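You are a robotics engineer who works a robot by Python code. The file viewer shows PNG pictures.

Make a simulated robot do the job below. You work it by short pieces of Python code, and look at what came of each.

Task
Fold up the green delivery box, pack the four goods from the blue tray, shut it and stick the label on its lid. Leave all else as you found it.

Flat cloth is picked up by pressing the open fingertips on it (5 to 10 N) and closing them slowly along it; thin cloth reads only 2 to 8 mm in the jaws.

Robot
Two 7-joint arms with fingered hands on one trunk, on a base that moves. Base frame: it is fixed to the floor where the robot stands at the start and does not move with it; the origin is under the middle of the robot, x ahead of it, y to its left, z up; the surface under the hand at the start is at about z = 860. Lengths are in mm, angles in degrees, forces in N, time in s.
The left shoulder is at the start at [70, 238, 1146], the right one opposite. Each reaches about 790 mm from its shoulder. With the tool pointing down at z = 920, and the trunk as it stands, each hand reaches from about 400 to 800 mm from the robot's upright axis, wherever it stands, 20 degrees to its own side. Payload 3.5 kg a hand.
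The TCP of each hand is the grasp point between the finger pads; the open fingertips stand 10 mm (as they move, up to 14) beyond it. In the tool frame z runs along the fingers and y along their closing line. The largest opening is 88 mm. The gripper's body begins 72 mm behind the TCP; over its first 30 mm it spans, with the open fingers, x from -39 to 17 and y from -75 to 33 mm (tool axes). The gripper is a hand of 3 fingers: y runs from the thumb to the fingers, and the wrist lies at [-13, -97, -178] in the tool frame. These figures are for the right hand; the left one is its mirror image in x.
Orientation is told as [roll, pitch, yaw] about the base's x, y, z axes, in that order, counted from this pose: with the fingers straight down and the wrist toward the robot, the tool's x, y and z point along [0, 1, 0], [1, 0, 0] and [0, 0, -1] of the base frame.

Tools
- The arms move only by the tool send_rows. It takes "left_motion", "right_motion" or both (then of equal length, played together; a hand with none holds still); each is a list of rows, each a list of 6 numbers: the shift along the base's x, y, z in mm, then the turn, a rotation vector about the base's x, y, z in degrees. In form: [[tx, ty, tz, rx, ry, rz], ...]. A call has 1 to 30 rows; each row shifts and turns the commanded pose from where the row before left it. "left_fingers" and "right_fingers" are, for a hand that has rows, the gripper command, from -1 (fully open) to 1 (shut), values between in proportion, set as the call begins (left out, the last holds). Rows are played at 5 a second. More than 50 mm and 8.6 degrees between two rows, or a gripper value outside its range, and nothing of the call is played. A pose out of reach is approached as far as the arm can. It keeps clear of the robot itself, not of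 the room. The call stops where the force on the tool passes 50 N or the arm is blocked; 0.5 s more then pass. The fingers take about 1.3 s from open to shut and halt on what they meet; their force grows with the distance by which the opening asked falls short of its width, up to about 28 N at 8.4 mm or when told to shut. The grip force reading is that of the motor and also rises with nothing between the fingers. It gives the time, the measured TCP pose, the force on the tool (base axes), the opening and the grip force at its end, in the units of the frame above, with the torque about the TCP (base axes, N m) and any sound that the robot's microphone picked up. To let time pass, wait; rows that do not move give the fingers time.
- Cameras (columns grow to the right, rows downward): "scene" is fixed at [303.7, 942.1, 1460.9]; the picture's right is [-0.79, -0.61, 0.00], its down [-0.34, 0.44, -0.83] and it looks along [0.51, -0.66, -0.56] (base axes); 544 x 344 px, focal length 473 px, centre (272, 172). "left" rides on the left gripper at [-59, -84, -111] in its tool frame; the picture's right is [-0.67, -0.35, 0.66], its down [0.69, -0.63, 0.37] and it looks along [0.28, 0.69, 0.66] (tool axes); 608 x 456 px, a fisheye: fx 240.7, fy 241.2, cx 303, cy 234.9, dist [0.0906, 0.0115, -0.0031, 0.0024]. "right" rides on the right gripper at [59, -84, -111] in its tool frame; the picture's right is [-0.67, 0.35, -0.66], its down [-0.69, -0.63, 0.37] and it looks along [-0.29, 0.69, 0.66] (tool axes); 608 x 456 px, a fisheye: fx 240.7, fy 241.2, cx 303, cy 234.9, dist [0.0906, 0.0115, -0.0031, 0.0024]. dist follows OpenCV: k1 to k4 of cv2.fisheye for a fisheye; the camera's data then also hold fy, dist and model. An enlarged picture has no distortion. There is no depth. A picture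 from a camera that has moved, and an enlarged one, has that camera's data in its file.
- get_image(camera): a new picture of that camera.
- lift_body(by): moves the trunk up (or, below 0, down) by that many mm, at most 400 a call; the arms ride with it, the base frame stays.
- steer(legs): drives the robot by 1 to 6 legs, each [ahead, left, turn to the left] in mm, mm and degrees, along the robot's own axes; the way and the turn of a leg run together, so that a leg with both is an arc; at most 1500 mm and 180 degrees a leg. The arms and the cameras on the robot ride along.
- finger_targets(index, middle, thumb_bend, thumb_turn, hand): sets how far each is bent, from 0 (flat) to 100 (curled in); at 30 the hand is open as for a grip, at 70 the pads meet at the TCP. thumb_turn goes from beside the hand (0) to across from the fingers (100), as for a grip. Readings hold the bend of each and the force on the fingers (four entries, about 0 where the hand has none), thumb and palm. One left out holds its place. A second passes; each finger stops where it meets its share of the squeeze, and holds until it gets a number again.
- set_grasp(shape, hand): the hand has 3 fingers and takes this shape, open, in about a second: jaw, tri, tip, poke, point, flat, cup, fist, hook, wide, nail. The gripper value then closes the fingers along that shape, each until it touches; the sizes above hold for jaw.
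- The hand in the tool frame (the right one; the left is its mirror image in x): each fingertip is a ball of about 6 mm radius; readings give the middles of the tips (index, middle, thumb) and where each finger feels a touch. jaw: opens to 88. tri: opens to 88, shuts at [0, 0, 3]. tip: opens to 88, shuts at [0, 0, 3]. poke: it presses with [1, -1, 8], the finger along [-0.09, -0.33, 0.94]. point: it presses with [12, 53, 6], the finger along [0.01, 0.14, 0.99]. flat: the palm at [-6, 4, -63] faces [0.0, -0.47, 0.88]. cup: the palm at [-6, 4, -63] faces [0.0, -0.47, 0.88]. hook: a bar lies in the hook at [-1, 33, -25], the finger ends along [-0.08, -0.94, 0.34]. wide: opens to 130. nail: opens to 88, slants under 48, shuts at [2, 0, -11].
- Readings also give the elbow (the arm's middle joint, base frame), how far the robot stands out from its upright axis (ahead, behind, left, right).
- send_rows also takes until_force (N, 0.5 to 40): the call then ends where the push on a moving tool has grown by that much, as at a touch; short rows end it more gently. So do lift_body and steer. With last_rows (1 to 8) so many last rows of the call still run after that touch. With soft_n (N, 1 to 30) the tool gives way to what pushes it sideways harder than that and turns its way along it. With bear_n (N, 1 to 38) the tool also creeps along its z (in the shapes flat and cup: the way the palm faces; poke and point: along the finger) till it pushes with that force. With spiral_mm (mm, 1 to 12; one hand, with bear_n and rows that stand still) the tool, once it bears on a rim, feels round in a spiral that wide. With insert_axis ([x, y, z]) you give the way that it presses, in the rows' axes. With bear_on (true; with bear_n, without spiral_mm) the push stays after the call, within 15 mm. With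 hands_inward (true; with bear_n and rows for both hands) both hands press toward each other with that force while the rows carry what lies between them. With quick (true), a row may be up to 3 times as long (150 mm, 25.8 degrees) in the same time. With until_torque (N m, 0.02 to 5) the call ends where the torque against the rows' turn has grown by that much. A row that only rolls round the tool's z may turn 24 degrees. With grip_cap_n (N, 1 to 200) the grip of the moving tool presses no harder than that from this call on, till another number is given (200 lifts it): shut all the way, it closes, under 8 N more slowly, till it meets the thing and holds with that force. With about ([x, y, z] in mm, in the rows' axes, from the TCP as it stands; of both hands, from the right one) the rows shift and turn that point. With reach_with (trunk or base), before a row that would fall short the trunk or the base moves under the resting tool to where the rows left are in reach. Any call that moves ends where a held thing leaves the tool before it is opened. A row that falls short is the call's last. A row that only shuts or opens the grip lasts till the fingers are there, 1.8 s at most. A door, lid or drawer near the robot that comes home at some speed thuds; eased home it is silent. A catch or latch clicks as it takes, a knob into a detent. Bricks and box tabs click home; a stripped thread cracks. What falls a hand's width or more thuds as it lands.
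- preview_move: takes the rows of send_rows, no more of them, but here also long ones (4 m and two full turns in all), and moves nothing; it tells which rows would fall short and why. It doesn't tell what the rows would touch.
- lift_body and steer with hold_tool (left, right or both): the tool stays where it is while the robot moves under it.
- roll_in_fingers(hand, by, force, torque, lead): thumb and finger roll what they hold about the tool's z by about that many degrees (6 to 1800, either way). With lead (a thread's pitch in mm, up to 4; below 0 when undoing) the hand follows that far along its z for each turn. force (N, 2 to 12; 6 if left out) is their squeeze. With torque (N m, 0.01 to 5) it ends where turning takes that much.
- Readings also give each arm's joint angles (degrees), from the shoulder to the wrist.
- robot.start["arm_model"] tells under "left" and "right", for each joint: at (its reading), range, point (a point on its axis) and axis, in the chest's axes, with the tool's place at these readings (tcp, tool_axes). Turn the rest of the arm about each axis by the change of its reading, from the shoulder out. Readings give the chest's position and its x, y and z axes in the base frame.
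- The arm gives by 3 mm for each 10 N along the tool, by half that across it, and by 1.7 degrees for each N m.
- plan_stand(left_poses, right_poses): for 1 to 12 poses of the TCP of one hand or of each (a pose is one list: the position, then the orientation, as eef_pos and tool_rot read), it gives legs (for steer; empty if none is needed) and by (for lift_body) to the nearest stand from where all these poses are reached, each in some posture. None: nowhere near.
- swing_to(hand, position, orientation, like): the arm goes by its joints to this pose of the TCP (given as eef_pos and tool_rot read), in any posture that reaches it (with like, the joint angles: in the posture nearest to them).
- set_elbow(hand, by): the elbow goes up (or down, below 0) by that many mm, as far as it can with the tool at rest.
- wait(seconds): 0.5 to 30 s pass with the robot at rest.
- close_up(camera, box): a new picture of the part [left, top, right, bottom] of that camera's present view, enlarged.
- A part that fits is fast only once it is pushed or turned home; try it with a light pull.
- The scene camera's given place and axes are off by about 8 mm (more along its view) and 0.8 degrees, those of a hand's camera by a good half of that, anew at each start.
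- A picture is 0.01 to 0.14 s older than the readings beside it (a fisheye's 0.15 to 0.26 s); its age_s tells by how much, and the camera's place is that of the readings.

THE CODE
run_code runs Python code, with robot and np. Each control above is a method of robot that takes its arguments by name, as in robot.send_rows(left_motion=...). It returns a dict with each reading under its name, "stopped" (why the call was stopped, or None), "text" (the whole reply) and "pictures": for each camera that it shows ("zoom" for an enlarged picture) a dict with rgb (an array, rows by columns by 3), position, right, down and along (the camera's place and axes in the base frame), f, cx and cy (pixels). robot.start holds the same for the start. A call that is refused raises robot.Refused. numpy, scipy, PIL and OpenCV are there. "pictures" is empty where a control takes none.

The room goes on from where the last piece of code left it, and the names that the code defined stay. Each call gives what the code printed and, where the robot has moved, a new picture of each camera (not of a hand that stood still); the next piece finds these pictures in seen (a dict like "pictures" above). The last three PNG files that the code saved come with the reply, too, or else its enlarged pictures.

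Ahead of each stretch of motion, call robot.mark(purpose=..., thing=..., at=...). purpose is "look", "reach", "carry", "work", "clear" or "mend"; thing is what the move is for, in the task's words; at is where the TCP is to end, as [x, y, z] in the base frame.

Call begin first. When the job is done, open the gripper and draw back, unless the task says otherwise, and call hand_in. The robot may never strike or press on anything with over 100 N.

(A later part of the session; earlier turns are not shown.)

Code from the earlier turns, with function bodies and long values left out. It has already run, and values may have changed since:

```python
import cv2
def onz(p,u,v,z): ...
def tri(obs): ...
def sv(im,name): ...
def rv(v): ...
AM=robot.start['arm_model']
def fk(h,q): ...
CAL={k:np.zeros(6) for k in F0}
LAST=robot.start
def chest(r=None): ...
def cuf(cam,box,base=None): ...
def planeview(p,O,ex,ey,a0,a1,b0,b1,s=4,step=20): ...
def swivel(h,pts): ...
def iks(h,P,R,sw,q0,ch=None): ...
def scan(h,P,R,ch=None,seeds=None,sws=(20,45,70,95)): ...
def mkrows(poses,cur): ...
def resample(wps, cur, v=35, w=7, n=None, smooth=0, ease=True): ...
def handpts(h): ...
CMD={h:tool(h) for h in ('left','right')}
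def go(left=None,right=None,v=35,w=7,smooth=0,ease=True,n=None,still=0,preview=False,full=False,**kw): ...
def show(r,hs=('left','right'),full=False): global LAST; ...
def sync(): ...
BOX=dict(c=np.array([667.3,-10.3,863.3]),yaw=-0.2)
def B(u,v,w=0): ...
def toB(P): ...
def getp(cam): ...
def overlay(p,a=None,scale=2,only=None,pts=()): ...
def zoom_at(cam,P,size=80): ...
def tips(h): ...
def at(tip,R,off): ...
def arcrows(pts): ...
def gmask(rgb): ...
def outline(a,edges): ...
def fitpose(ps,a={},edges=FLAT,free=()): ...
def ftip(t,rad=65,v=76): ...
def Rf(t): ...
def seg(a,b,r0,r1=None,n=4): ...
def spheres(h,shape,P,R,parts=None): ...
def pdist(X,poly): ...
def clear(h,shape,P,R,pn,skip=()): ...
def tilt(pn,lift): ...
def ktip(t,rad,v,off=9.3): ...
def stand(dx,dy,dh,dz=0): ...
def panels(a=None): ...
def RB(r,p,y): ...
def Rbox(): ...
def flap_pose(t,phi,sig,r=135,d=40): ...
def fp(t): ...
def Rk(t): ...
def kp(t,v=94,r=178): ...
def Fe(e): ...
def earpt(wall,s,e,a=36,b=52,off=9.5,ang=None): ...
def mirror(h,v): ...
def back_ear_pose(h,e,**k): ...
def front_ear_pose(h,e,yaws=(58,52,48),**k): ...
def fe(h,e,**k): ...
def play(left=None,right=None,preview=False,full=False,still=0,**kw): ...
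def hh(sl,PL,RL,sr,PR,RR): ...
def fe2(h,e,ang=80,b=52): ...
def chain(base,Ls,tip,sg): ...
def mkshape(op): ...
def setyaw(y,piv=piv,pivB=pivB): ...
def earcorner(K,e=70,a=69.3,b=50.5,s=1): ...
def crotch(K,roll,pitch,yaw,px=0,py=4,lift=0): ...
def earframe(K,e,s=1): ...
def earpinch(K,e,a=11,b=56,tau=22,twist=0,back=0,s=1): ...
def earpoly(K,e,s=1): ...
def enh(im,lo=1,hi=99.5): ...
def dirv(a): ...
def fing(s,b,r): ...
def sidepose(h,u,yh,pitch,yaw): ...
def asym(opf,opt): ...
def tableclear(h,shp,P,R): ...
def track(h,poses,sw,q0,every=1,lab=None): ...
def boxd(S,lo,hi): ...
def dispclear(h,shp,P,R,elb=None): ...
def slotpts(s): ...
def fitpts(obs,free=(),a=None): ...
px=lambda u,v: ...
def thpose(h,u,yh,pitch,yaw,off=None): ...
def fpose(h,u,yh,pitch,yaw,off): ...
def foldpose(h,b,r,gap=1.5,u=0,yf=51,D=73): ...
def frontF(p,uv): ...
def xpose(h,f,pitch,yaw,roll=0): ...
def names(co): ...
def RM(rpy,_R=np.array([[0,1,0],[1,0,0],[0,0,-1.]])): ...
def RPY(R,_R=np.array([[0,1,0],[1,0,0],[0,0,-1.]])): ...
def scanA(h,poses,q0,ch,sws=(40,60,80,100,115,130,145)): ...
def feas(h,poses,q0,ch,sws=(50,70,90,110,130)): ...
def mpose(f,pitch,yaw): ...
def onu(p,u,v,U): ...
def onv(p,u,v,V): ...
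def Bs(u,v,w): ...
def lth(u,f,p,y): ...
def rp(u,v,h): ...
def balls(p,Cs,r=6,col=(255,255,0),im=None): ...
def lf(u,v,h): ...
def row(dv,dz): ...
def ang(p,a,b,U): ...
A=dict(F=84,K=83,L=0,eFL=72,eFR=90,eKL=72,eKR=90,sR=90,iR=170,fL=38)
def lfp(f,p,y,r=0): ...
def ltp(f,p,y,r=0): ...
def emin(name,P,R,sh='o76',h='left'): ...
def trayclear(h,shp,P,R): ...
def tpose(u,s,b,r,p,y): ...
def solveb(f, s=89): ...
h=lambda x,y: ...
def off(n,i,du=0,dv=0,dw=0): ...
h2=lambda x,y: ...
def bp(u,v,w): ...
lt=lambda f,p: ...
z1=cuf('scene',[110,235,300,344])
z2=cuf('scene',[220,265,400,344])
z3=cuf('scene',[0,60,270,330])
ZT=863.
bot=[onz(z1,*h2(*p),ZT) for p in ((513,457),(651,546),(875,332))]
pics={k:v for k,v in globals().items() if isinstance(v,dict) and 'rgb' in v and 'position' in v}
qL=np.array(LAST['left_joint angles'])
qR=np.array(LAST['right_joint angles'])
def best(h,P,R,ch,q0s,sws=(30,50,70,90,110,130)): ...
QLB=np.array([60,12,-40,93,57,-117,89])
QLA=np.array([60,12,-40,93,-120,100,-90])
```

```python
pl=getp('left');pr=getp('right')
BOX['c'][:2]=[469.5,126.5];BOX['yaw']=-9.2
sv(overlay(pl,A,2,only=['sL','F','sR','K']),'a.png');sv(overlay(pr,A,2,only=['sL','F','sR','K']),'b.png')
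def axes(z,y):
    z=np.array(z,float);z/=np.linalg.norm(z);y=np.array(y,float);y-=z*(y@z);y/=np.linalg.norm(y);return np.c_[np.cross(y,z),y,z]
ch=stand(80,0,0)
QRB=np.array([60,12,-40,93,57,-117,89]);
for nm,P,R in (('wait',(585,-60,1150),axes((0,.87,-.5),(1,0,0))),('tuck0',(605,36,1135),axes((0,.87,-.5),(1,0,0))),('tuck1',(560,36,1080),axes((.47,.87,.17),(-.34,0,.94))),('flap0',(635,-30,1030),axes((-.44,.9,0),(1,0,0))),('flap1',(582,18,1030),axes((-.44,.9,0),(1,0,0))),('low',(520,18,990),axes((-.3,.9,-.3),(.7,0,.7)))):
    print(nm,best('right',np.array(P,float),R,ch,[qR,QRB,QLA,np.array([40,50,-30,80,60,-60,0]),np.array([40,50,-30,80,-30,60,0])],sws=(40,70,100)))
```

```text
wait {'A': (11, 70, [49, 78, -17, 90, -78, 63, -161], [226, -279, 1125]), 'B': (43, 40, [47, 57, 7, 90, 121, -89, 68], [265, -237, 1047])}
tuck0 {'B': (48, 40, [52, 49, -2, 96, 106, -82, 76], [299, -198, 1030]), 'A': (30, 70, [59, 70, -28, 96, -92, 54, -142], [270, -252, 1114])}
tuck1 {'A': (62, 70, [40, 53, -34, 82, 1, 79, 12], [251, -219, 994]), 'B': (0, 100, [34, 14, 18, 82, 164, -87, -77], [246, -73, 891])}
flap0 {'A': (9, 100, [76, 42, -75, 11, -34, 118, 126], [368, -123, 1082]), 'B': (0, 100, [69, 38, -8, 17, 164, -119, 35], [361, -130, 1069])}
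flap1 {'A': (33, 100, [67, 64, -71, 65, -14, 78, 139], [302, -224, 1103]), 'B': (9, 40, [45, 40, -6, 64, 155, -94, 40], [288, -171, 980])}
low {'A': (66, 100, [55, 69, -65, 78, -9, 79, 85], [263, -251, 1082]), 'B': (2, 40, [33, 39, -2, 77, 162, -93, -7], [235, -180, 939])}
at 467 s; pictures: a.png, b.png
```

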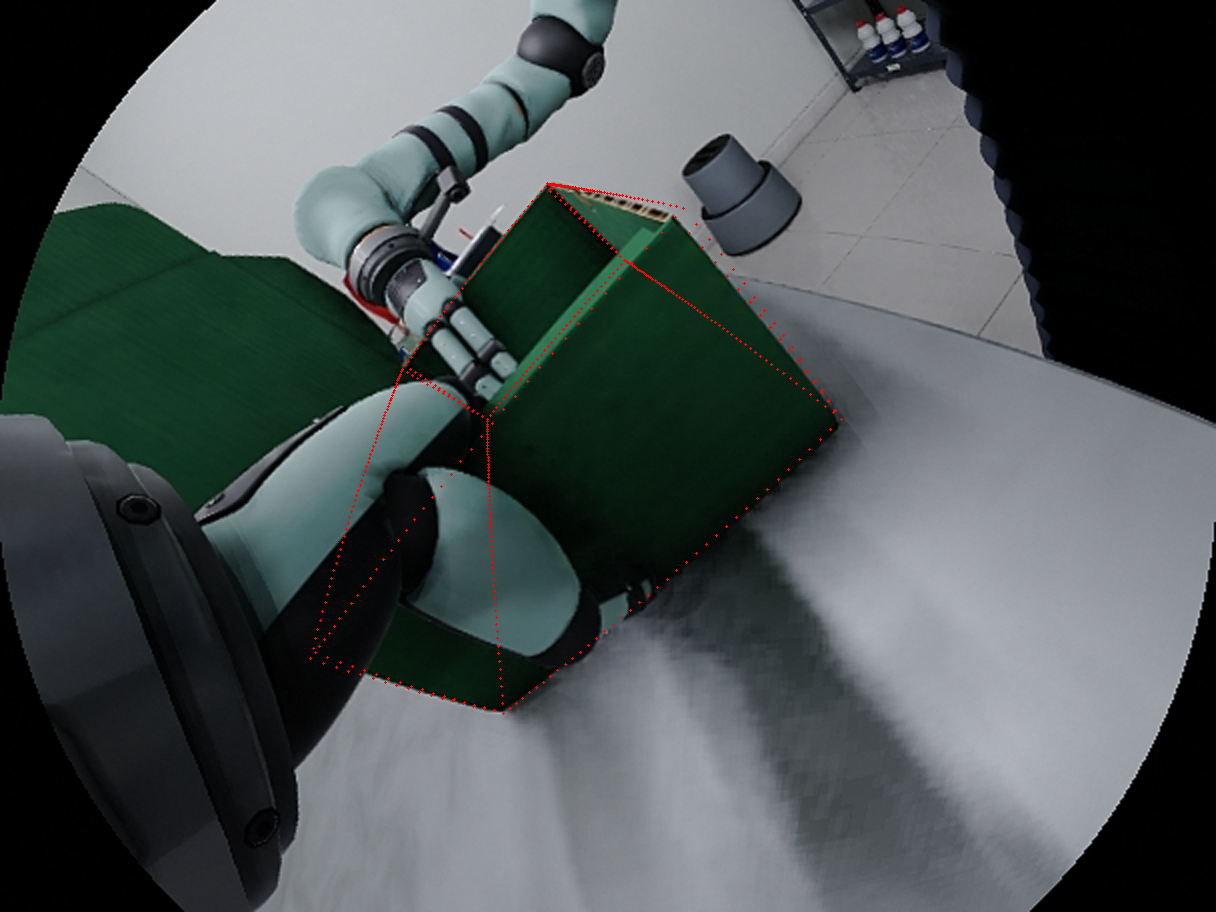

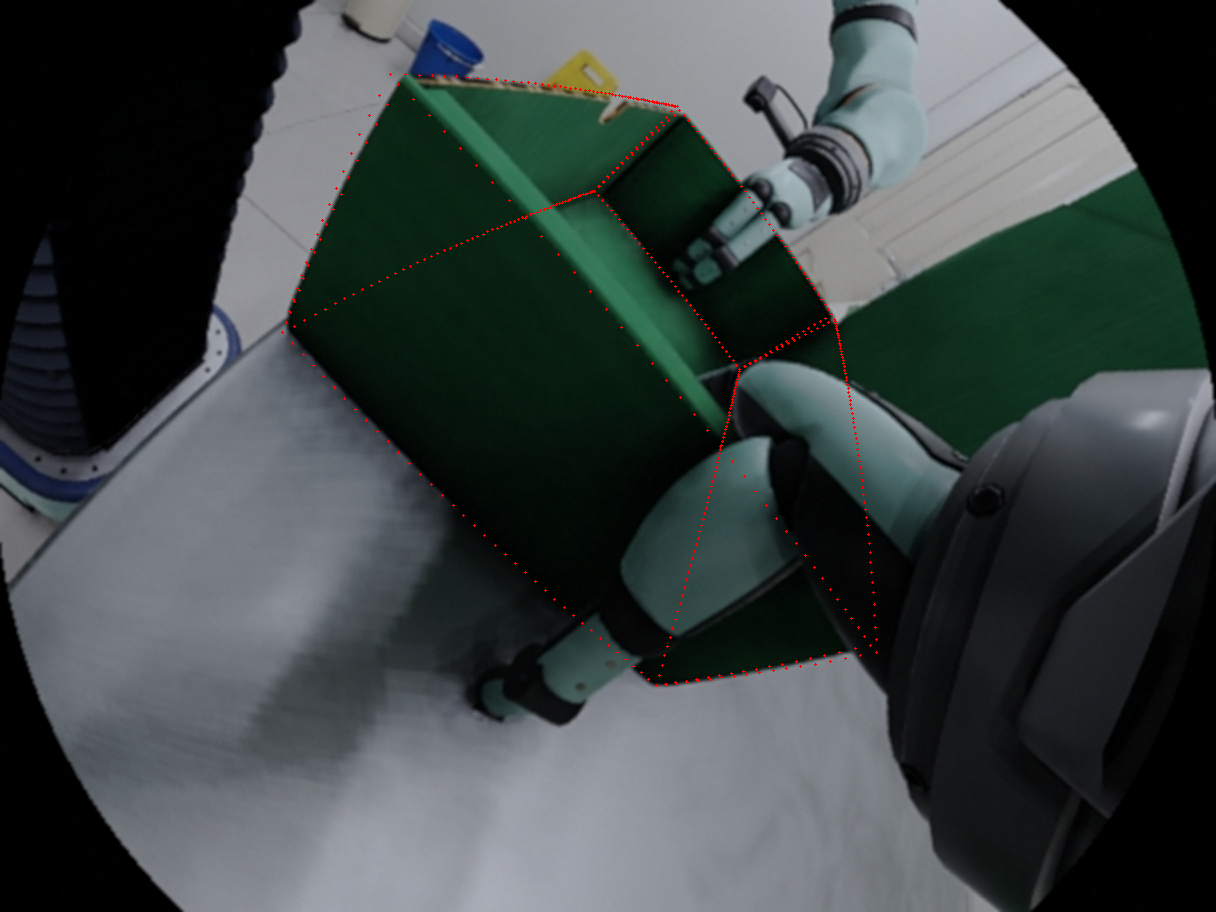

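```python
BOXNOW=dict(c=BOX['c'].copy(),yaw=BOX['yaw'])
BOX['c'][:2]=[510,126];BOX['yaw']=0.
HH=74.
def lidframe(L):   # L = forward lean from vertical
    a=np.radians(L);d=np.array([-np.sin(a),0,np.cos(a)]);n=np.array([np.cos(a),0,np.sin(a)]);return np.array([80.5,0,HH]),d,n
def tuckpinch(s,L,T,tau,lag=0,r=45,vv_=88):
    o,d,n=lidframe(L);_,d2,n2=lidframe(L+T);P=o+154*d+r*d2+np.array([0,s*vv_,0])
    _,d3,n3=lidframe(L+T-lag);t=np.radians(tau);z=np.array([0,-s,0])*np.cos(t)-d3*np.sin(t)
    return B(*P),Rbox()@axes(z,n3)
SEEDS=[np.array(x,float) for x in ([50,50,-30,80,60,-60,0],[50,50,-30,80,110,-80,70],[50,50,-30,80,-30,60,130],[50,50,-30,80,-100,60,-130],[50,50,-30,80,0,70,10],[50,50,-30,80,-100,80,100])]
def pathok(h,poses,ch,sws=(40,70,100)):
    rg=np.array(AM[h]['range']);res={}
    for sw in sws:
        starts=[]
        for q0 in SEEDS:
            q,err,_=iks(h,*poses[0],sw,q0,ch)
            if err<1 and not any(np.abs(q-x).max()<10 for x in starts): starts.append(q)
        for q in starts:
            qs=[q];m=np.minimum(q-rg[:,0],rg[:,1]-q).min()
            for P,R in poses[1:]:
                qn,err,_=iks(h,P,R,sw,qs[-1],ch);qs.append(qn)
                m=min(m,np.minimum(qn-rg[:,0],rg[:,1]-qn).min(),abs(qn[5])) if err<1 else -1
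                if m<0: break
            k='A' if q[5]>0 else 'B'
            if m>=0 and (k not in res or m>res[k][0]): res[k]=(round(m),sw,qs[0].round().astype(int).tolist(),qs[-1].round().astype(int).tolist())
    return res
ch=stand(101,-94,0);print(ch[0])
for tau in (0,20,45,70):
    print('tuck tau',tau,pathok('right',[tuckpinch(-1,0,T,tau,lag=T*.2) for T in (0,25,50,75,110)],ch))
def vp(s,L,f,dn=0,lead=26,d0=100,w=48,roll=1.):
    o,d,n=lidframe(L);fr=np.radians(f);e=np.array([0,s,0.]);fd=e*np.cos(fr)-n*np.sin(fr);fn=n*np.cos(fr)+e*np.sin(fr)
    th=o+d0*d+112.5*e+w*fd+7.6*fn
    l=np.radians(lead);y=n*np.cos(l)-e*np.sin(l);z=-e*np.cos(l)-n*np.sin(l)
    R=axes(z,y);R=rv(y*dn*s*-1)@R if dn else R
    if (R[:,2]@d)>1e-6: R=rv(y*dn*s)@axes(z,y)
    return at(B(*th),Rbox()@R,[0,-29.5,2.5])
for dn in (0,25,45):
    print('flap dn',dn,np.round(vp(-1,0,0,dn)[1][:,2],2),pathok('right',[vp(-1,L,f,dn) for L,f in ((0,0),(0,45),(0,92),(20,92),(40,92),(60,92))],ch))
BOX.update(c=BOXNOW['c'].copy(),yaw=BOXNOW['yaw'])
```

```text
[  60.7  134.  1143.5]
tuck tau 0 {'B': (7, 70, [50, 62, -32, 110, 95, -18, 80], [49, 48, -43, 84, -5, 74, 46]), 'A': (29, 100, [79, 77, -74, 112, 83, 12, 93], [69, 58, -79, 84, 19, 87, 22])}
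tuck tau 20 {'B': (11, 100, [85, 79, -70, 112, 98, -14, 85], [64, 65, -77, 102, 42, 71, 0]), 'A': (8, 100, [89, 79, -76, 112, -86, 11, -102], [64, 65, -77, 102, -99, -71, -141])}
tuck tau 45 {'B': (13, 40, [62, 40, -10, 108, 94, -102, 99], [22, 33, -19, 116, 16, 16, 19]), 'A': (0, 100, [150, 62, -145, 109, 15, 7, 172], [53, 65, -67, 118, -76, -61, 172])}
tuck tau 70 {'B': (5, 40, [73, 33, -15, 103, 101, -137, 108], [23, 32, -31, 124, -71, -37, 112])}
flap dn 0 [-0.4  0.9  0. ] {'B': (12, 40, [51, 37, -11, 63, 151, -86, 38], [26, 34, -10, 94, 152, -76, -27]), 'A': (31, 100, [73, 59, -76, 64, -9, 71, 141], [56, 67, -72, 96, 3, 62, 64])}
flap dn 25 [-0.4  0.8 -0.4] {'B': (30, 40, [54, 40, -10, 71, 132, -91, 42], [16, 36, -6, 114, 121, -53, -27]), 'A': (12, 100, [81, 65, -77, 72, -28, 60, 151], [50, 77, -66, 116, 33, 29, 39])}
flap dn 45 [-0.3  0.6 -0.7] {'B': (16, 40, [57, 41, -10, 79, 118, -96, 47], [10, 36, -8, 128, 83, -39, -14]), 'A': (0, 100, [87, 68, -78, 80, -50, 53, 164], [49, 80, -67, 130, -65, -26, 153])}
at 467 s; pictures: none, as the robot has not moved
```

```python
sync()
c0=BOX['c'].copy();c1=np.array([510,126,863.3]);dy=9.2
def rigid(pose,t,dz=0):
    Rz=rv([0,0,dy*t]);return (c0+(c1-c0)*t+Rz@(pose[0]-c0)+[0,0,dz],Rz@pose[1])
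ts=[.1,.3,.5,.7,.9,1.]
pL=[rigid(CMD['left'],t,1.0*min(1,t*3)) for t in ts];pR=[rigid(CMD['right'],t,1.0*min(1,t*3)) for t in ts]
r=play(left=pL,right=pR,preview=True)
if 'every row is in reach' in r['text']:
    robot.mark(purpose='carry',thing='green delivery box',at=[float(x) for x in pL[-1][0]])
    r=play(left=pL,right=pR,full=True)
    BOX['c'][:]=c1;BOX['yaw']=0.
    pl=getp('left');pr=getp('right')
    sv(overlay(pl,A,2,only=['sL','F','sR','K']),'a.png');sv(overlay(pr,A,2,only=['sL','F','sR','K']),'b.png')
```

```text
6 rows: every row is in reach
left fingertips at the last pose, as now bent (base frame): [[503.0, 238.0, 876.0], [513.0, 237.0, 875.0], [505.0, 253.0, 875.0]]
right fingertips at the last pose, as now bent (base frame): [[529.0, 73.0, 870.0], [542.0, 70.0, 867.0], [532.0, -36.0, 867.0]]
t 468.9 stopped None
  left [502.3, 246.8, 876.4] [0.0, -11.1, -90.1] F [-1.4, 3.8, 2.5] w 13.0 gf 28.0 ff [15.5, 6.4, 0.0, 0.0, 23.4, 2.2] touch [[-1.2, 7.6, 1.4], [8.4, 7.1, 1.1], [1.3, -3.5, -0.3]]
     q [104.5, 34.7, -122.8, 68.7, -1.2, 44.4, 67.5] elbow [314.0, 505.9, 1196.1] jaw bend [69.0, 68.0, 64.0, 100.0] tips [[-0.8, 8.5, 0.9], [9.4, 10.2, 1.6], [0.1, -6.3, 0.4]]
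  right [532.7, 19.5, 868.2] [-0.3, -2.6, 90.3] F [0.3, -3.8, 0.3] w 98.9 gf 0.1 ff [0.0, 0.0, 0.0, 0.0, 3.3, 0.1] touch [None, None, [8.1, -16.6, -69.1]]
     q [61.5, 41.5, -34.1, 58.1, -114.8, 99.3, 75.3] elbow [260.4, -145.6, 1038.4] wide bend [28.0, 27.0, 6.0, 97.0] tips [[5.1, 53.9, -1.0], [-9.3, 54.1, 1.1], [1.3, -54.8, -1.5]]
   ['stops so far: 1, the hardest at 53 N']
   base [-56.3, 228.9, 0.1] chest [-39.8, 228.3, 1145.3] [-223.0, 232.0]
at 469 s; pictures: scene, right, left, a.png, b.png
```

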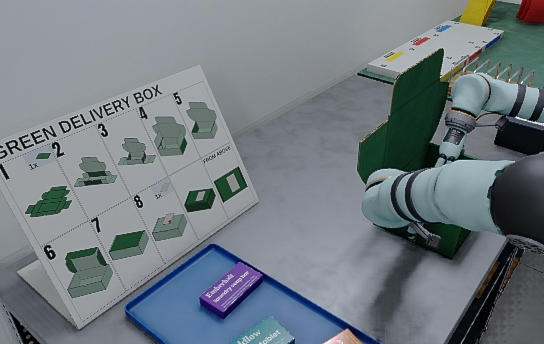

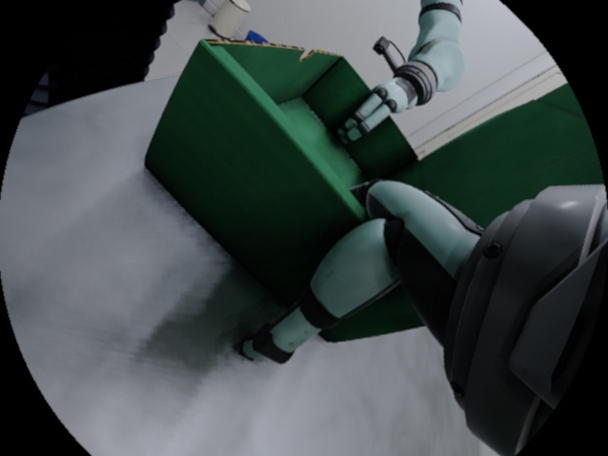

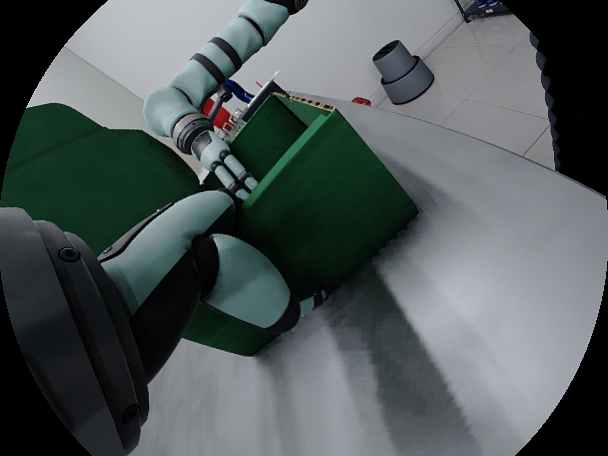

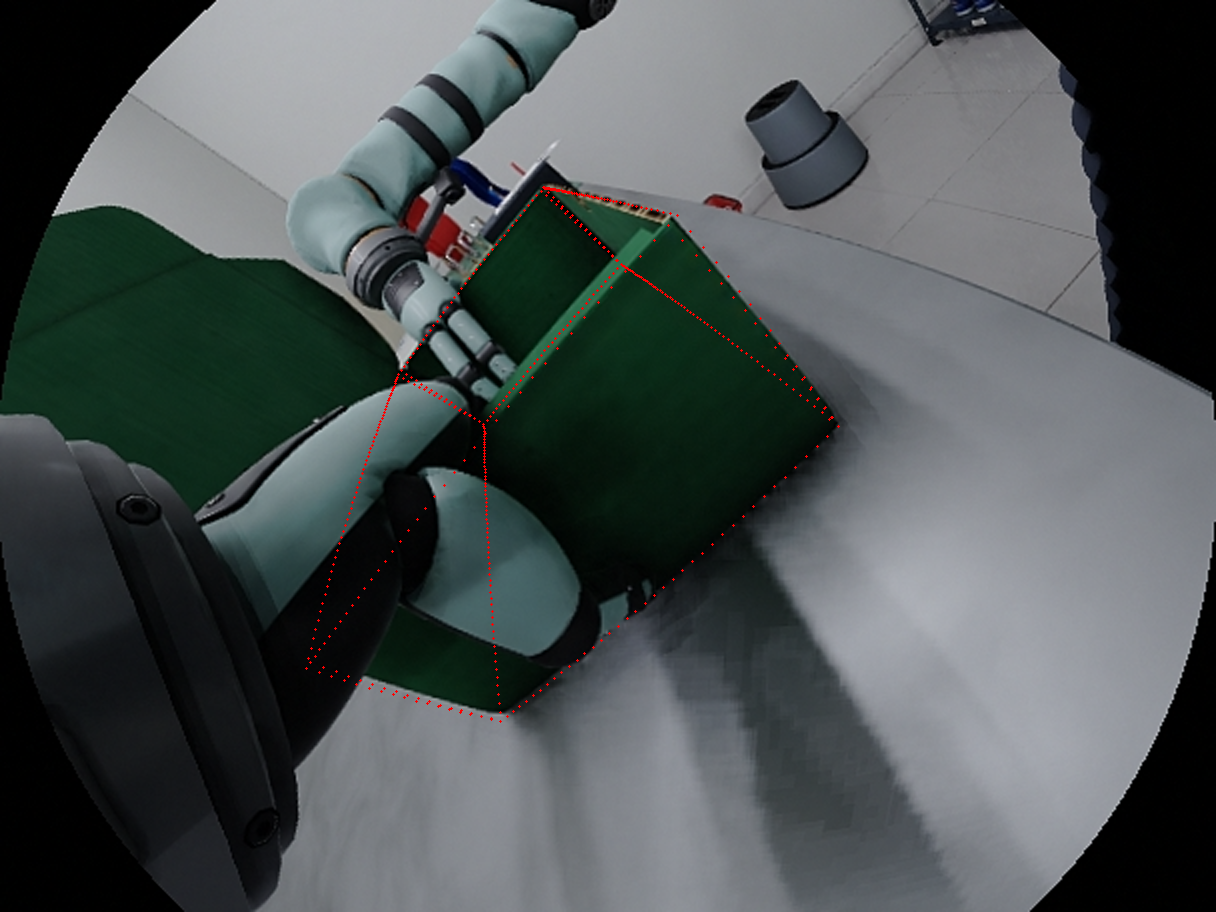

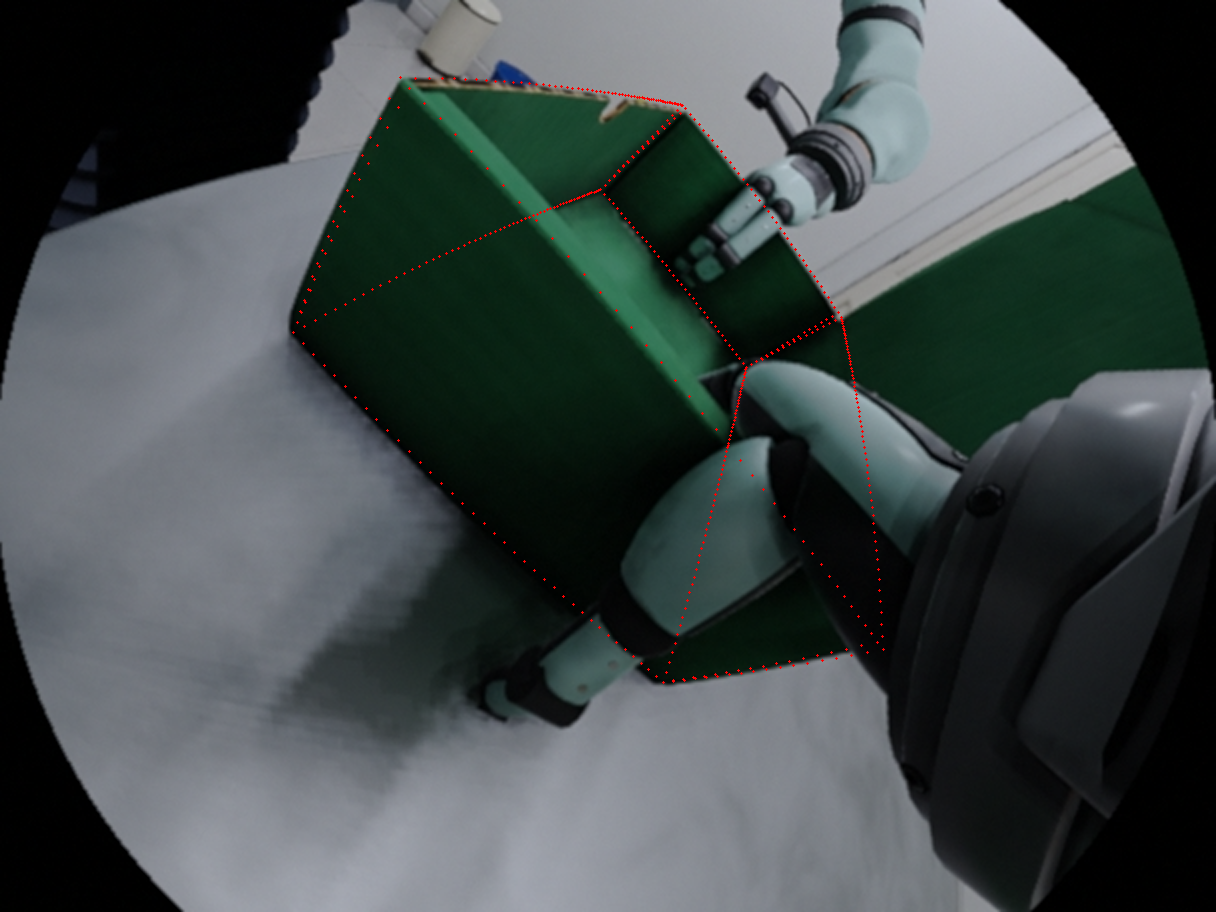

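```python
BOX['c'][:2]=[508,125]
PL,RL=CMD['left'];PR,RR=CMD['right']
pL=[(PL,RL)]+resample([(PL+[0,0,100],RL),(PL+[-35,45,150],RM([0,-15,-80]))],CMD['left'],v=28,w=6,smooth=1)
pR=[(PR+[0,-1,1],RR)]+resample([(PR+[0,-1,105],RR),(np.array([380,-10,1040.]),RM([0,-10,75]))],(PR+[0,-1,1],RR),n=len(pL)-1,smooth=1)
pn=panels(A)
for a,b in zip(pL,pR): print(toB(a[0]).round(),min(clear('left','o70',*a,pn,skip=('base',)).values(),key=lambda x:x[1]),toB(b[0]).round(),min(clear('right','o100',*b,pn,skip=('base',)).values(),key=lambda x:x[1]))
r=play(left=pL,right=pR,preview=True)
qa,_,_=iks('left',*pL[-1],110,LAST['left_joint angles'])
tgt=(np.array([400,680,1000.]),RM([0,0,-8]))
qb,e,_=iks('left',*tgt,70,QLB);print(qa.round(),qb.round(),e)
c_,C_=chest()
for t in np.linspace(0,1,9):
    p,Rr,pts,_=fk('left',qa+(qb-qa)*t);P=C_@p+c_;R=C_@Rr;print(P.round(),RPY(R),(pts[3]@C_.T+c_).round(),min(clear('left','o70',P,R,pn).values(),key=lambda x:x[1]))
```

```text
[ -3. 123.  13.] ('iL', -2) [  27. -106.    7.] ('iR', -6)
[ -3. 123.  29.] ('iL', 8) [  27. -106.   32.] ('sR', 8)
[ -3. 123.  51.] ('iL', 22) [  27. -106.   66.] ('fR', 14)
[ -3. 123.  76.] ('iL', 26) [  19. -107.  100.] ('fR', 24)
[ -4. 125. 100.] ('iL', 36) [  -5. -112.  123.] ('fR', 54)
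[-10. 133. 121.] ('iL', 49) [ -39. -118.  139.] ('sR', 70)
[-20. 146. 138.] ('iL', 63) [ -75. -125.  154.] ('F', 80)
[-31. 159. 153.] ('iL', 78) [-106. -131.  167.] ('F', 94)
[-38. 168. 163.] ('sL', 89) [-128. -135.  177.] ('F', 106)
9 rows: every row is in reach
left fingertips at the last pose, as now bent (base frame): [[469.0, 283.0, 1026.0], [480.0, 283.0, 1026.0], [469.0, 298.0, 1023.0]]
right fingertips at the last pose, as now bent (base frame): [[388.0, 42.0, 1047.0], [402.0, 38.0, 1045.0], [364.0, -64.0, 1031.0]]
[104.  62. -94.  94. -44.  41. 114.] [  9.  78.  16. 109. 102. -87.  36.] 1.4343222705901255e-11
[ 470.  293. 1026.] [ -0. -15. -80.] [ 259.  630. 1234.] ('sL', 89)
[ 500.  272. 1072.] [  1.6 -36.1 -72.8] [ 252.  652. 1194.] ('L', 73)
[ 543.  302. 1112.] [ -1.6 -50.4 -55.8] [ 237.  673. 1158.] ('T', 55)
[ 581.  372. 1124.] [-11.1 -54.9 -30.6] [ 214.  694. 1127.] ('fL', 96)
[ 597.  459. 1108.] [-17.  -49.8  -9.5] [ 184.  713. 1103.] ('fL', 160)
[ 581.  542. 1073.] [-15.1 -39.2   1. ] [ 150.  730. 1086.] ('table', 179)
[ 537.  607. 1035.] [ -9.6 -26.2   3.6] [ 114.  744. 1078.] ('table', 149)
[ 473.  652. 1009.] [ -4.  -12.8   0.3] [  76.  756. 1077.] ('table', 131)
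[ 400.  680. 1000.] [-0.  0. -8.] [  40.  764. 1085.] ('table', 131)
at 469 s; pictures: scene
```

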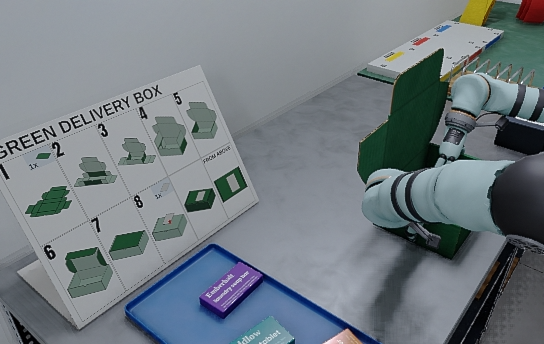

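```python
pL=[(PL,RL)]+resample([(PL+[0,0,100],RL),(np.array([440,390,1030.]),RM([0,-22,-78]))],CMD['left'],v=32,w=6,smooth=1)
pR=[(PR+[0,-1,1],RR)]+resample([(PR+[0,-1,105],RR),(np.array([380,-10,1040.]),RM([0,-10,75]))],(PR+[0,-1,1],RR),n=len(pL)-1,smooth=1)
r=play(left=pL,right=pR,preview=True)
if 'every row is in reach' in r['text']:
    robot.mark(purpose='clear',thing='green delivery box',at=[float(x) for x in pL[-1][0]])
    r=play(left=pL,right=pR,left_fingers=1-2*76/88,full=True)
    if r['stopped'] and 'left the tool' in r['stopped']: print('continuing needed')
    qa=np.array(LAST['left_joint angles']);c_,C_=chest()
    for t in np.linspace(0,1,9):
        p,Rr,pts,_=fk('left',qa+(qb-qa)*t);P=C_@p+c_;R=C_@Rr;print(P.round(),RPY(R),(pts[3]@C_.T+c_).round(),min(clear('left','o70',P,R,pn).values(),key=lambda x:x[1]))
```

```text
11 rows: every row is in reach
left fingertips at the last pose, as now bent (base frame): [[440.0, 380.0, 1031.0], [450.0, 381.0, 1030.0], [439.0, 395.0, 1026.0]]
right fingertips at the last pose, as now bent (base frame): [[388.0, 42.0, 1047.0], [403.0, 38.0, 1045.0], [364.0, -64.0, 1031.0]]
t 471.6 stopped None
  left [440.3, 388.8, 1028.4] [0.0, -22.0, -78.2] F [0.1, -0.4, -1.0] w 76.0 gf 0.1 ff [0.1, 0.0, 0.0, 0.0, 0.0, 0.0] touch None
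     q [122.7, 75.5, -128.7, 103.3, 0.0, 42.5, 68.9] elbow [197.1, 671.7, 1292.4] jaw bend [35.0, 35.0, 36.0, 98.0] tips [[-5.2, 43.3, 4.0], [9.0, 44.3, 3.3], [-0.6, -44.8, 2.3]]
  right [379.7, -13.4, 1040.2] [0.0, -9.0, 75.1] F [0.7, -0.1, -0.2] w 96.3 gf 0.1 ff [0.1, 0.0, 0.0, 0.0, 0.0, 0.0] touch None
     q [38.7, 63.3, -1.4, 112.5, -107.6, 102.9, 117.8] elbow [150.5, -258.8, 1050.3] wide bend [28.0, 27.0, 16.0, 97.0] tips [[5.1, 53.9, -1.0], [-8.4, 54.3, 1.4], [-0.4, -55.6, -1.5]]
   ['stops so far: 1, the hardest at 53 N']
   base [-56.3, 228.9, 0.1] chest [-40.1, 227.3, 1144.6] [-223.0, 232.0]
[ 437.  390. 1030.] [  0.3 -22.  -78.2] [ 195.  670. 1291.] ('sL', 139)
[ 480.  357. 1042.] [  5.6 -32.  -71.5] [ 206.  680. 1253.] ('fL', 113)
[ 519.  357. 1054.] [  6.2 -38.5 -59.6] [ 207.  691. 1214.] ('fL', 76)
[ 548.  387. 1057.] [  2.8 -40.3 -44.1] [ 199.  705. 1177.] ('fL', 73)
[ 559.  438. 1048.] [ -1.5 -36.8 -28.9] [ 180.  719. 1144.] ('fL', 114)
[ 549.  501. 1030.] [ -3.8 -29.4 -17.5] [ 154.  732. 1117.] ('table', 142)
[ 517.  565. 1012.] [ -3.9 -19.8 -10.6] [ 120.  745. 1097.] ('table', 129)
[465. 625. 999.] [-2.5 -9.7 -7.6] [  81.  755. 1086.] ('table', 124)
[400. 679. 999.] [-0.  0. -8.] [  40.  763. 1084.] ('table', 130)
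at 472 s; pictures: scene, right, left
```

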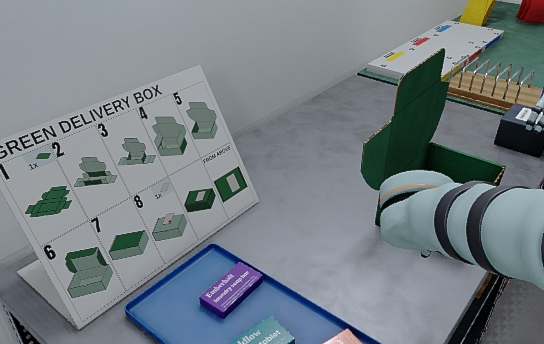

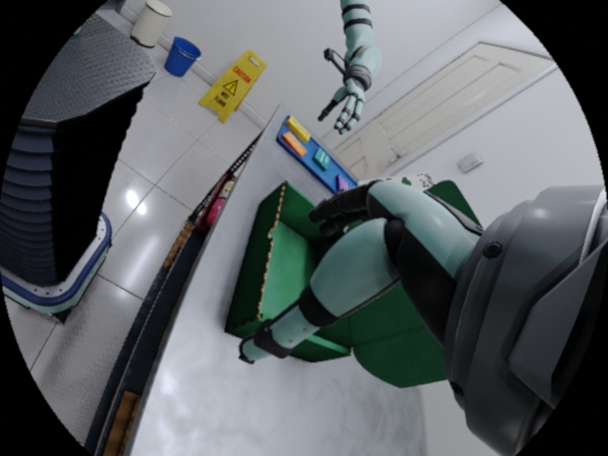

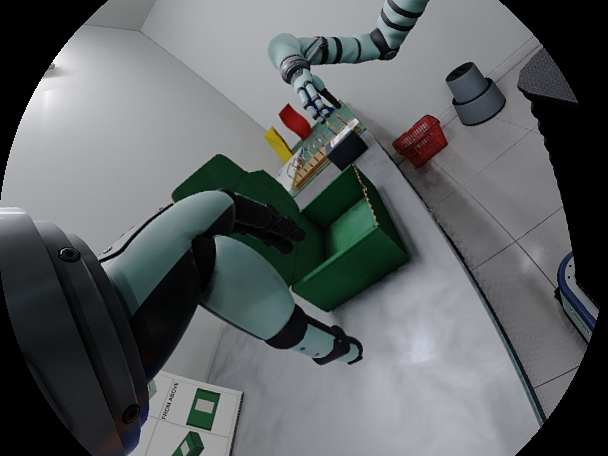

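```python
zr=zoom_at('right',(540,590,875),100);sv(zr['rgb'],'a.png')
zl=zoom_at('left',B(0,0,40),170);sv(overlay(zl,A,1,only=['sL','F','sR','K']),'b.png')
zl2=zoom_at('left',(420,-285,930),70);sv(zl2['rgb'],'c.png')
```

```text
at 472 s; pictures: a.png, b.png, c.png
```

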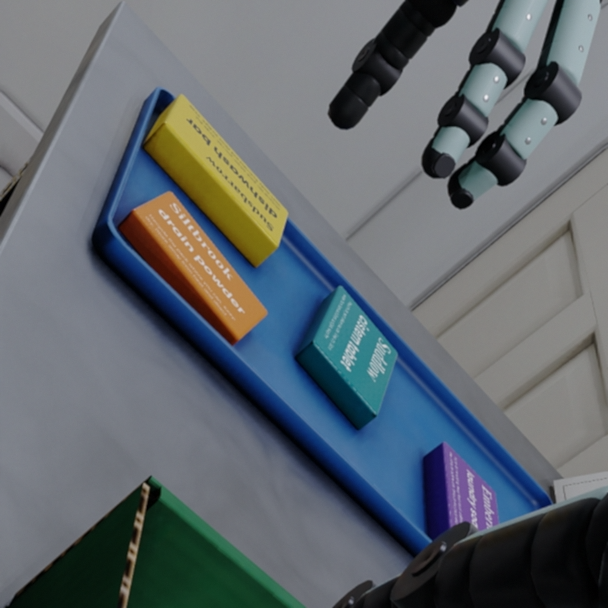

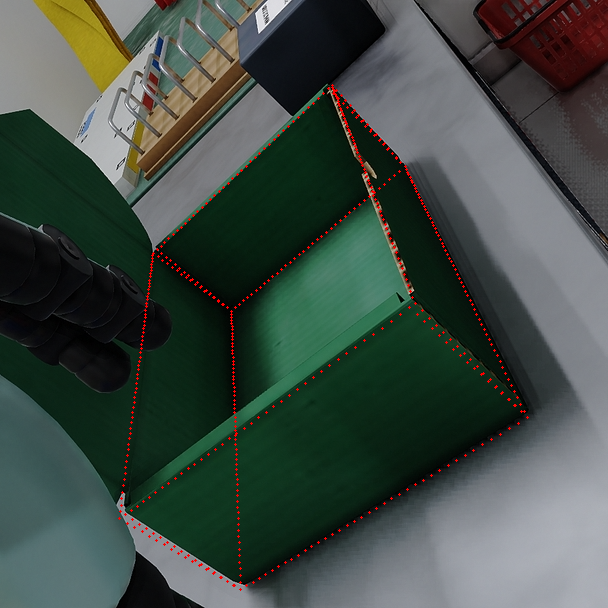

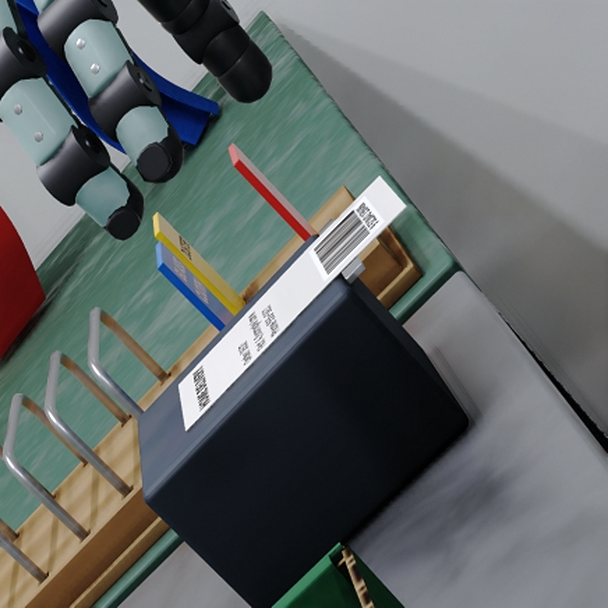

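```python
LABV=[zl2];TRAYV=[zr,z1,z2]
for nm,top,bot in (('orange',[(135,207),(171,192),(268,313),(240,335)],[(118,228),(233,345)]),('yellow',[(163,123),(182,95),(288,212),(277,246)],[(142,147),(256,266)]),('teal',[(311,338),(340,286),(398,356),(377,413)],[(295,357),(359,430)]),('purple',[(443,442),(495,491)],[(424,458)])):
    b=[onz(zr,*p,863) for p in bot];print(nm,'bottom',np.round(b)[:,:2].tolist())
    for zt in (878,882,886,890):
        t=[onz(zr,*p,zt) for p in top];print('   ',zt,np.round(t)[:,:2].tolist(),[round(np.linalg.norm(t[i]-t[i-1])) for i in range(len(t))])
print(tri([(zr,377,413),(z2,*h2(306,517))]),tri([(zr,311,338),(z2,*h2(453,653))]),tri([(zr,240,335),(z2,*h2(770,596))]),tri([(zr,443,442),(z1,*h2(647,505))]))
```

```text
orange bottom [[424.0, 541.0], [505.0, 535.0]]
    878 [[423.0, 539.0], [439.0, 587.0], [514.0, 563.0], [498.0, 516.0]] [79, 51, 78, 50]
    882 [[421.0, 529.0], [437.0, 577.0], [511.0, 553.0], [495.0, 506.0]] [78, 50, 77, 49]
    886 [[419.0, 520.0], [435.0, 566.0], [508.0, 542.0], [492.0, 497.0]] [76, 49, 76, 48]
    890 [[417.0, 510.0], [433.0, 556.0], [504.0, 532.0], [489.0, 487.0]] [75, 49, 75, 48]
yellow bottom [[423.0, 643.0], [513.0, 639.0]]
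    878 [[424.0, 651.0], [430.0, 707.0], [520.0, 701.0], [514.0, 645.0]] [91, 57, 90, 56]
    882 [[422.0, 640.0], [428.0, 695.0], [516.0, 689.0], [511.0, 634.0]] [90, 56, 89, 55]
    886 [[420.0, 628.0], [426.0, 683.0], [513.0, 677.0], [508.0, 622.0]] [88, 55, 87, 54]
    890 [[418.0, 617.0], [424.0, 670.0], [510.0, 664.0], [505.0, 611.0]] [87, 54, 86, 54]
teal bottom [[549.0, 582.0], [604.0, 572.0]]
    878 [[547.0, 581.0], [568.0, 676.0], [622.0, 664.0], [603.0, 571.0]] [57, 97, 56, 95]
    882 [[543.0, 571.0], [564.0, 664.0], [618.0, 652.0], [598.0, 561.0]] [56, 96, 55, 93]
    886 [[539.0, 560.0], [560.0, 652.0], [613.0, 640.0], [594.0, 551.0]] [55, 94, 54, 92]
    890 [[536.0, 550.0], [556.0, 641.0], [608.0, 629.0], [589.0, 541.0]] [54, 93, 53, 90]
purple bottom [[664.0, 612.0]]
    878 [[664.0, 614.0], [717.0, 619.0]] [53, 53]
    882 [[659.0, 603.0], [711.0, 608.0]] [52, 52]
    886 [[653.0, 592.0], [705.0, 597.0]] [51, 51]
    890 [[648.0, 581.0], [698.0, 586.0]] [50, 50]
(array([599.6, 564.5, 880.7]), [0.004470121982723876, 0.00447012198300619]) (array([545.5, 575. , 880.8]), [0.9792866600723223, 0.9792866600723387]) (array([495.9, 511.3, 879.6]), [0.54710677111064, 0.5471067711106176]) (array([660.5, 605.3, 881.5]), [0.492538031191862, 0.49253803119199707])
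at 472 s; pictures: none, as the robot has not moved
```

```python
tgt=(np.array([478,708,985.]),RM([0,0,-11]))
qb,e,pts=iks('left',*tgt,65,QLB);qa=np.array(LAST['left_joint angles']);c_,C_=chest();print(qb.round(),e)
cl=[]
for t in np.linspace(0,1,9):
    p,Rr,pts,_=fk('left',qa+(qb-qa)*t);P=C_@p+c_;R=C_@Rr;cl.append(min(clear('left','o76',P,R,pn).values(),key=lambda x:x[1])[1])
print(cl)
robot.mark(purpose='reach',thing='teal cistern tablet in the blue tray',at=[579.,614.,985.])
r=show(robot.swing_to(hand='left',position=[float(x) for x in tgt[0]],orientation=[0.,0.,-11.],like=[float(x) for x in qb]),('left',),True)
if not r['stopped']:
    r=show(robot.steer(legs=[[101,-94,0]]),full=True)
sync()
```

```text
[ 32.  73.  -2.  87. 101. -86.  21.] 1.437350110406323e-13
[138, 98, 67, 87, 144, 164, 143, 126, 117]
t 474.8 stopped None
  left [479.2, 708.2, 982.9] [-0.2, 0.2, -11.0] F [0.0, 0.7, 0.4] w 76.0 gf 0.1 ff [0.1, 0.1, 0.0, 0.0, 0.1, 0.0] touch None
     q [31.3, 73.9, -2.5, 87.1, 101.4, -85.0, 20.9] elbow [109.9, 745.2, 1082.2] jaw bend [35.0, 35.0, 36.0, 98.0] tips [[-5.2, 43.3, 4.0], [9.0, 44.3, 3.3], [-0.6, -44.8, 2.3]]
   ['stops so far: 1, the hardest at 53 N']
   base [-56.3, 228.9, 0.1] chest [-41.7, 228.7, 1147.6] [-223.0, 232.0]
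t 476.7 stopped None
  left [577.9, 613.2, 984.0] [-0.2, 0.0, -10.7] F [-0.9, 0.3, 0.4] w 76.0 gf 0.1 ff [0.1, 0.1, 0.0, 0.1, 0.1, 0.0] touch None
     q [30.9, 74.0, -2.3, 87.4, 101.5, -84.9, 21.0] elbow [206.6, 649.8, 1084.1] jaw bend [35.0, 35.0, 36.0, 98.0] tips [[-5.2, 43.3, 4.0], [9.0, 44.3, 3.3], [-0.6, -44.8, 2.3]]
  right [482.2, -108.8, 1039.4] [0.1, -8.9, 75.2] F [-0.5, 0.5, 0.7] w 96.3 gf 0.1 ff [0.0, 0.1, 0.0, 0.0, 0.0, 0.0] touch None
     q [38.6, 63.1, -1.7, 112.3, -107.7, 102.8, 117.6] elbow [250.5, -356.1, 1047.1] wide bend [28.0, 27.0, 16.0, 97.0] tips [[5.1, 53.9, -1.0], [-8.4, 54.3, 1.4], [-0.4, -55.6, -1.5]]
   ['stops so far: 1, the hardest at 53 N']
   base [45.2, 130.5, 0.3] chest [60.7, 133.7, 1147.8] [-224.0, 231.0]
at 477 s; pictures: scene, right, left
```

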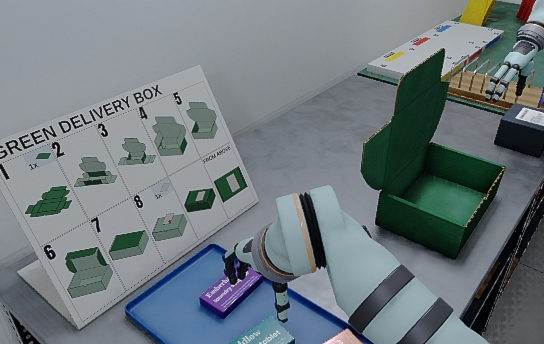

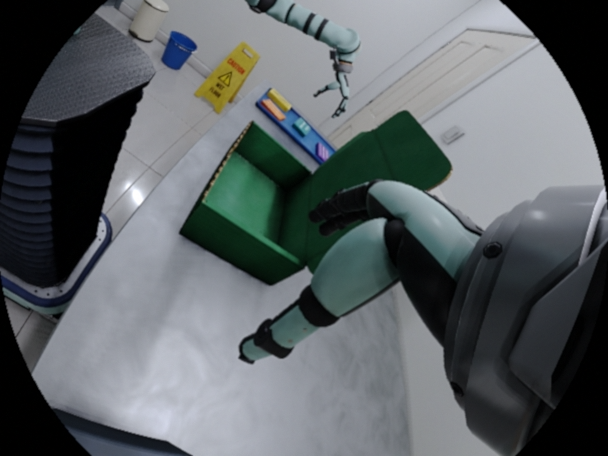

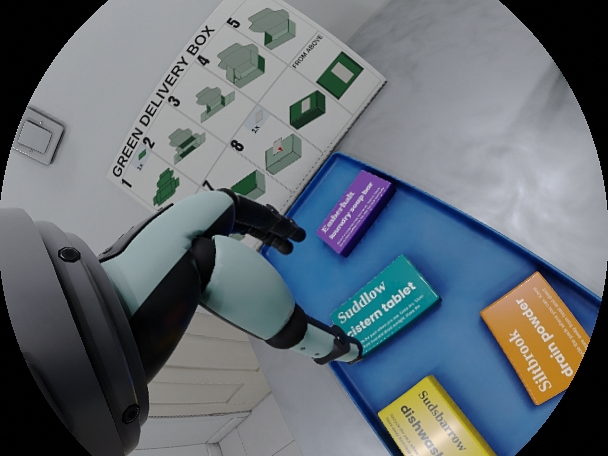

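```python
pl=getp('left');PL_TRAY=pl
im=planeview(pl,np.array([0,0,881.]),np.array([1,0,0.]),np.array([0,-1,0.]),400,760,-720,-480,s=3);sv(im,'a.png')
zb=cuf('left',[255,30,385,160]);sv(zb['rgb'],'b.png');BOARDV=zb
zb2=cuf('left',[200,110,320,230]);sv(zb2['rgb'],'c.png')
```

```text
at 477 s; pictures: a.png, b.png, c.png
```

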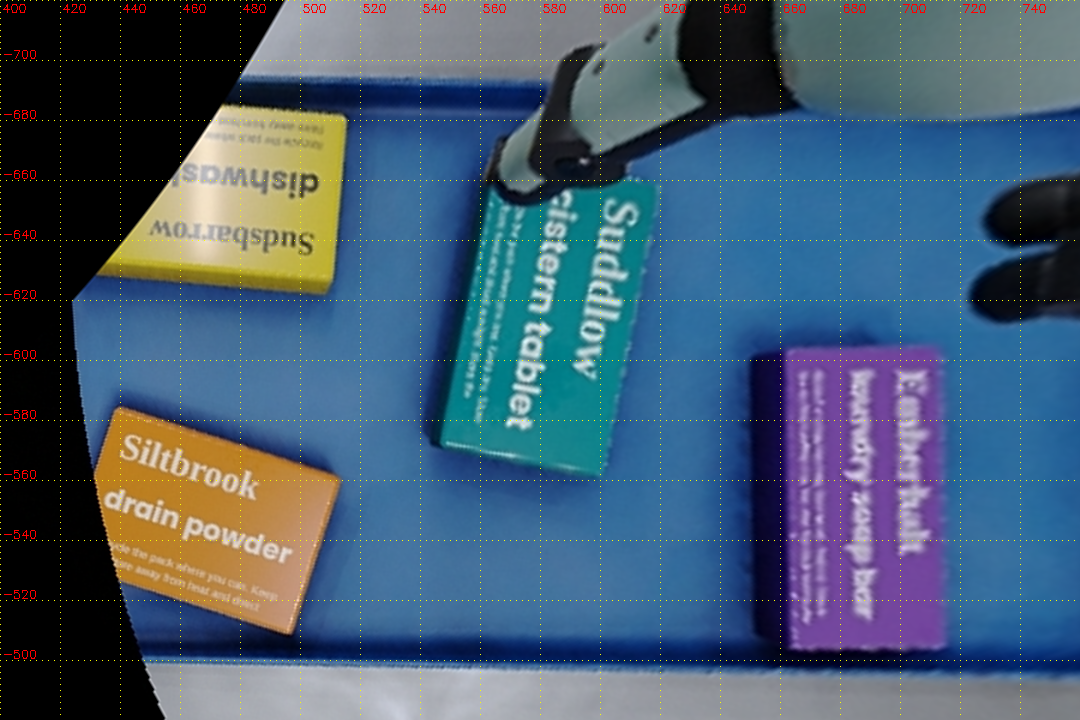

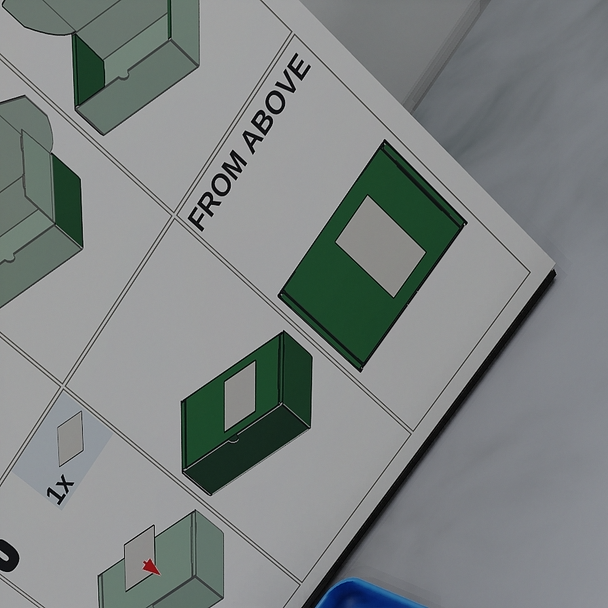

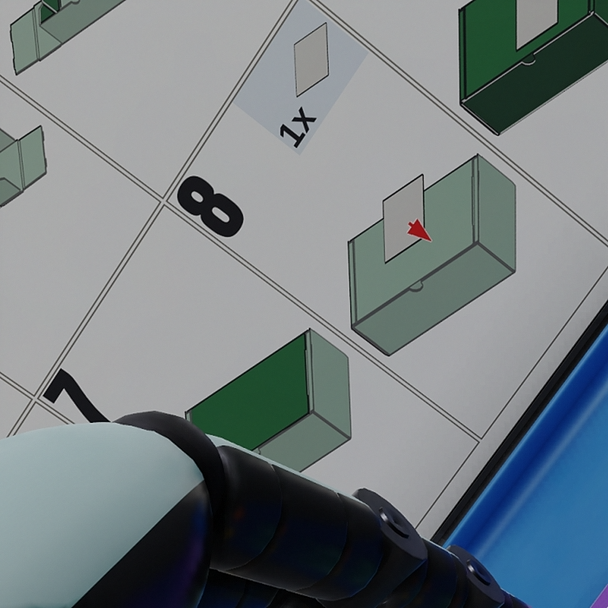

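```python
Hm=cv2.getPerspectiveTransform(np.float32([(278,295),(385,140),(467,224),(361,372)]),np.float32([(82,124.3),(82,-124.3),(-82,-124.3),(-82,124.3)]))
print('label on board (u,v):',cv2.perspectiveTransform(np.float32([[(336,241),(367,194),(425,251),(394,297)]]),Hm).round(1).tolist())
G=dict(teal=(582.7,615.5,-11),purple=(688.5,554,0.5),orange=(468,546,-18),yellow=(468.5,657.5,-4.5))
def gp(n,z): x,y,a=G[n];R=RM([0,0,a]);return (np.array([x,y,z])-R@np.array([1,0,0.]),R)
F0=np.array(robot.wait(seconds=0.5)['left_ft_force']) if False else np.array(LAST['left_ft_force'])
pL=resample([gp('teal',920),gp('teal',877.5)],CMD['left'],v=26,w=6)
robot.mark(purpose='reach',thing='teal cistern tablet',at=[float(x) for x in pL[-1][0]])
r=play(left=pL,full=True)
if not r['stopped'] and abs(r['left_ft_force'][2])<3:
    r=play(left=[CMD['left']],left_fingers=1,grip_cap_n=16,full=True)
```

```text
label on board (u,v): [[[58.0, 16.700000762939453], [59.900001525878906, -57.400001525878906], [-55.0, -58.20000076293945], [-57.099998474121094, 16.5]]]
t 478.9 stopped None
  left [580.5, 613.9, 879.7] [-0.2, 0.0, -10.7] F [-0.3, 0.2, 0.9] w 76.0 gf 0.1 ff [0.0, 0.0, 0.0, 0.0, 0.0, 0.1] touch None
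     q [25.0, 64.7, -4.4, 83.7, 90.2, -73.5, 12.1] elbow [198.5, 635.8, 1029.0] jaw bend [35.0, 35.0, 36.0, 98.0] tips [[-5.2, 43.3, 4.0], [9.0, 44.3, 3.3], [-0.6, -44.8, 2.3]]
   ['stops so far: 1, the hardest at 53 N']
   base [45.0, 130.7, 0.3] chest [60.4, 133.9, 1147.8] [-224.0, 231.0]
t 480.4 stopped None
  left [580.5, 613.9, 879.6] [-0.3, 0.0, -10.7] F [-0.6, -0.6, 0.8] w 54.2 gf 15.5 ff [0.8, 1.1, 0.0, 0.0, 2.1, 0.0] touch [[-4.8, 27.9, 4.3], [9.1, 28.2, 4.0], [0.1, -27.9, 2.9]]
     q [25.0, 64.7, -4.4, 83.7, 90.2, -73.5, 12.1] elbow [198.5, 635.8, 1029.0] jaw bend [45.0, 45.0, 46.0, 99.0] tips [[-4.5, 32.0, 3.4], [9.2, 32.9, 3.4], [-0.3, -33.0, 3.6]]
   ['stops so far: 1, the hardest at 53 N']
   base [45.0, 130.7, 0.3] chest [60.4, 134.0, 1147.8] [-224.0, 231.0]
at 480 s; pictures: scene, left
```

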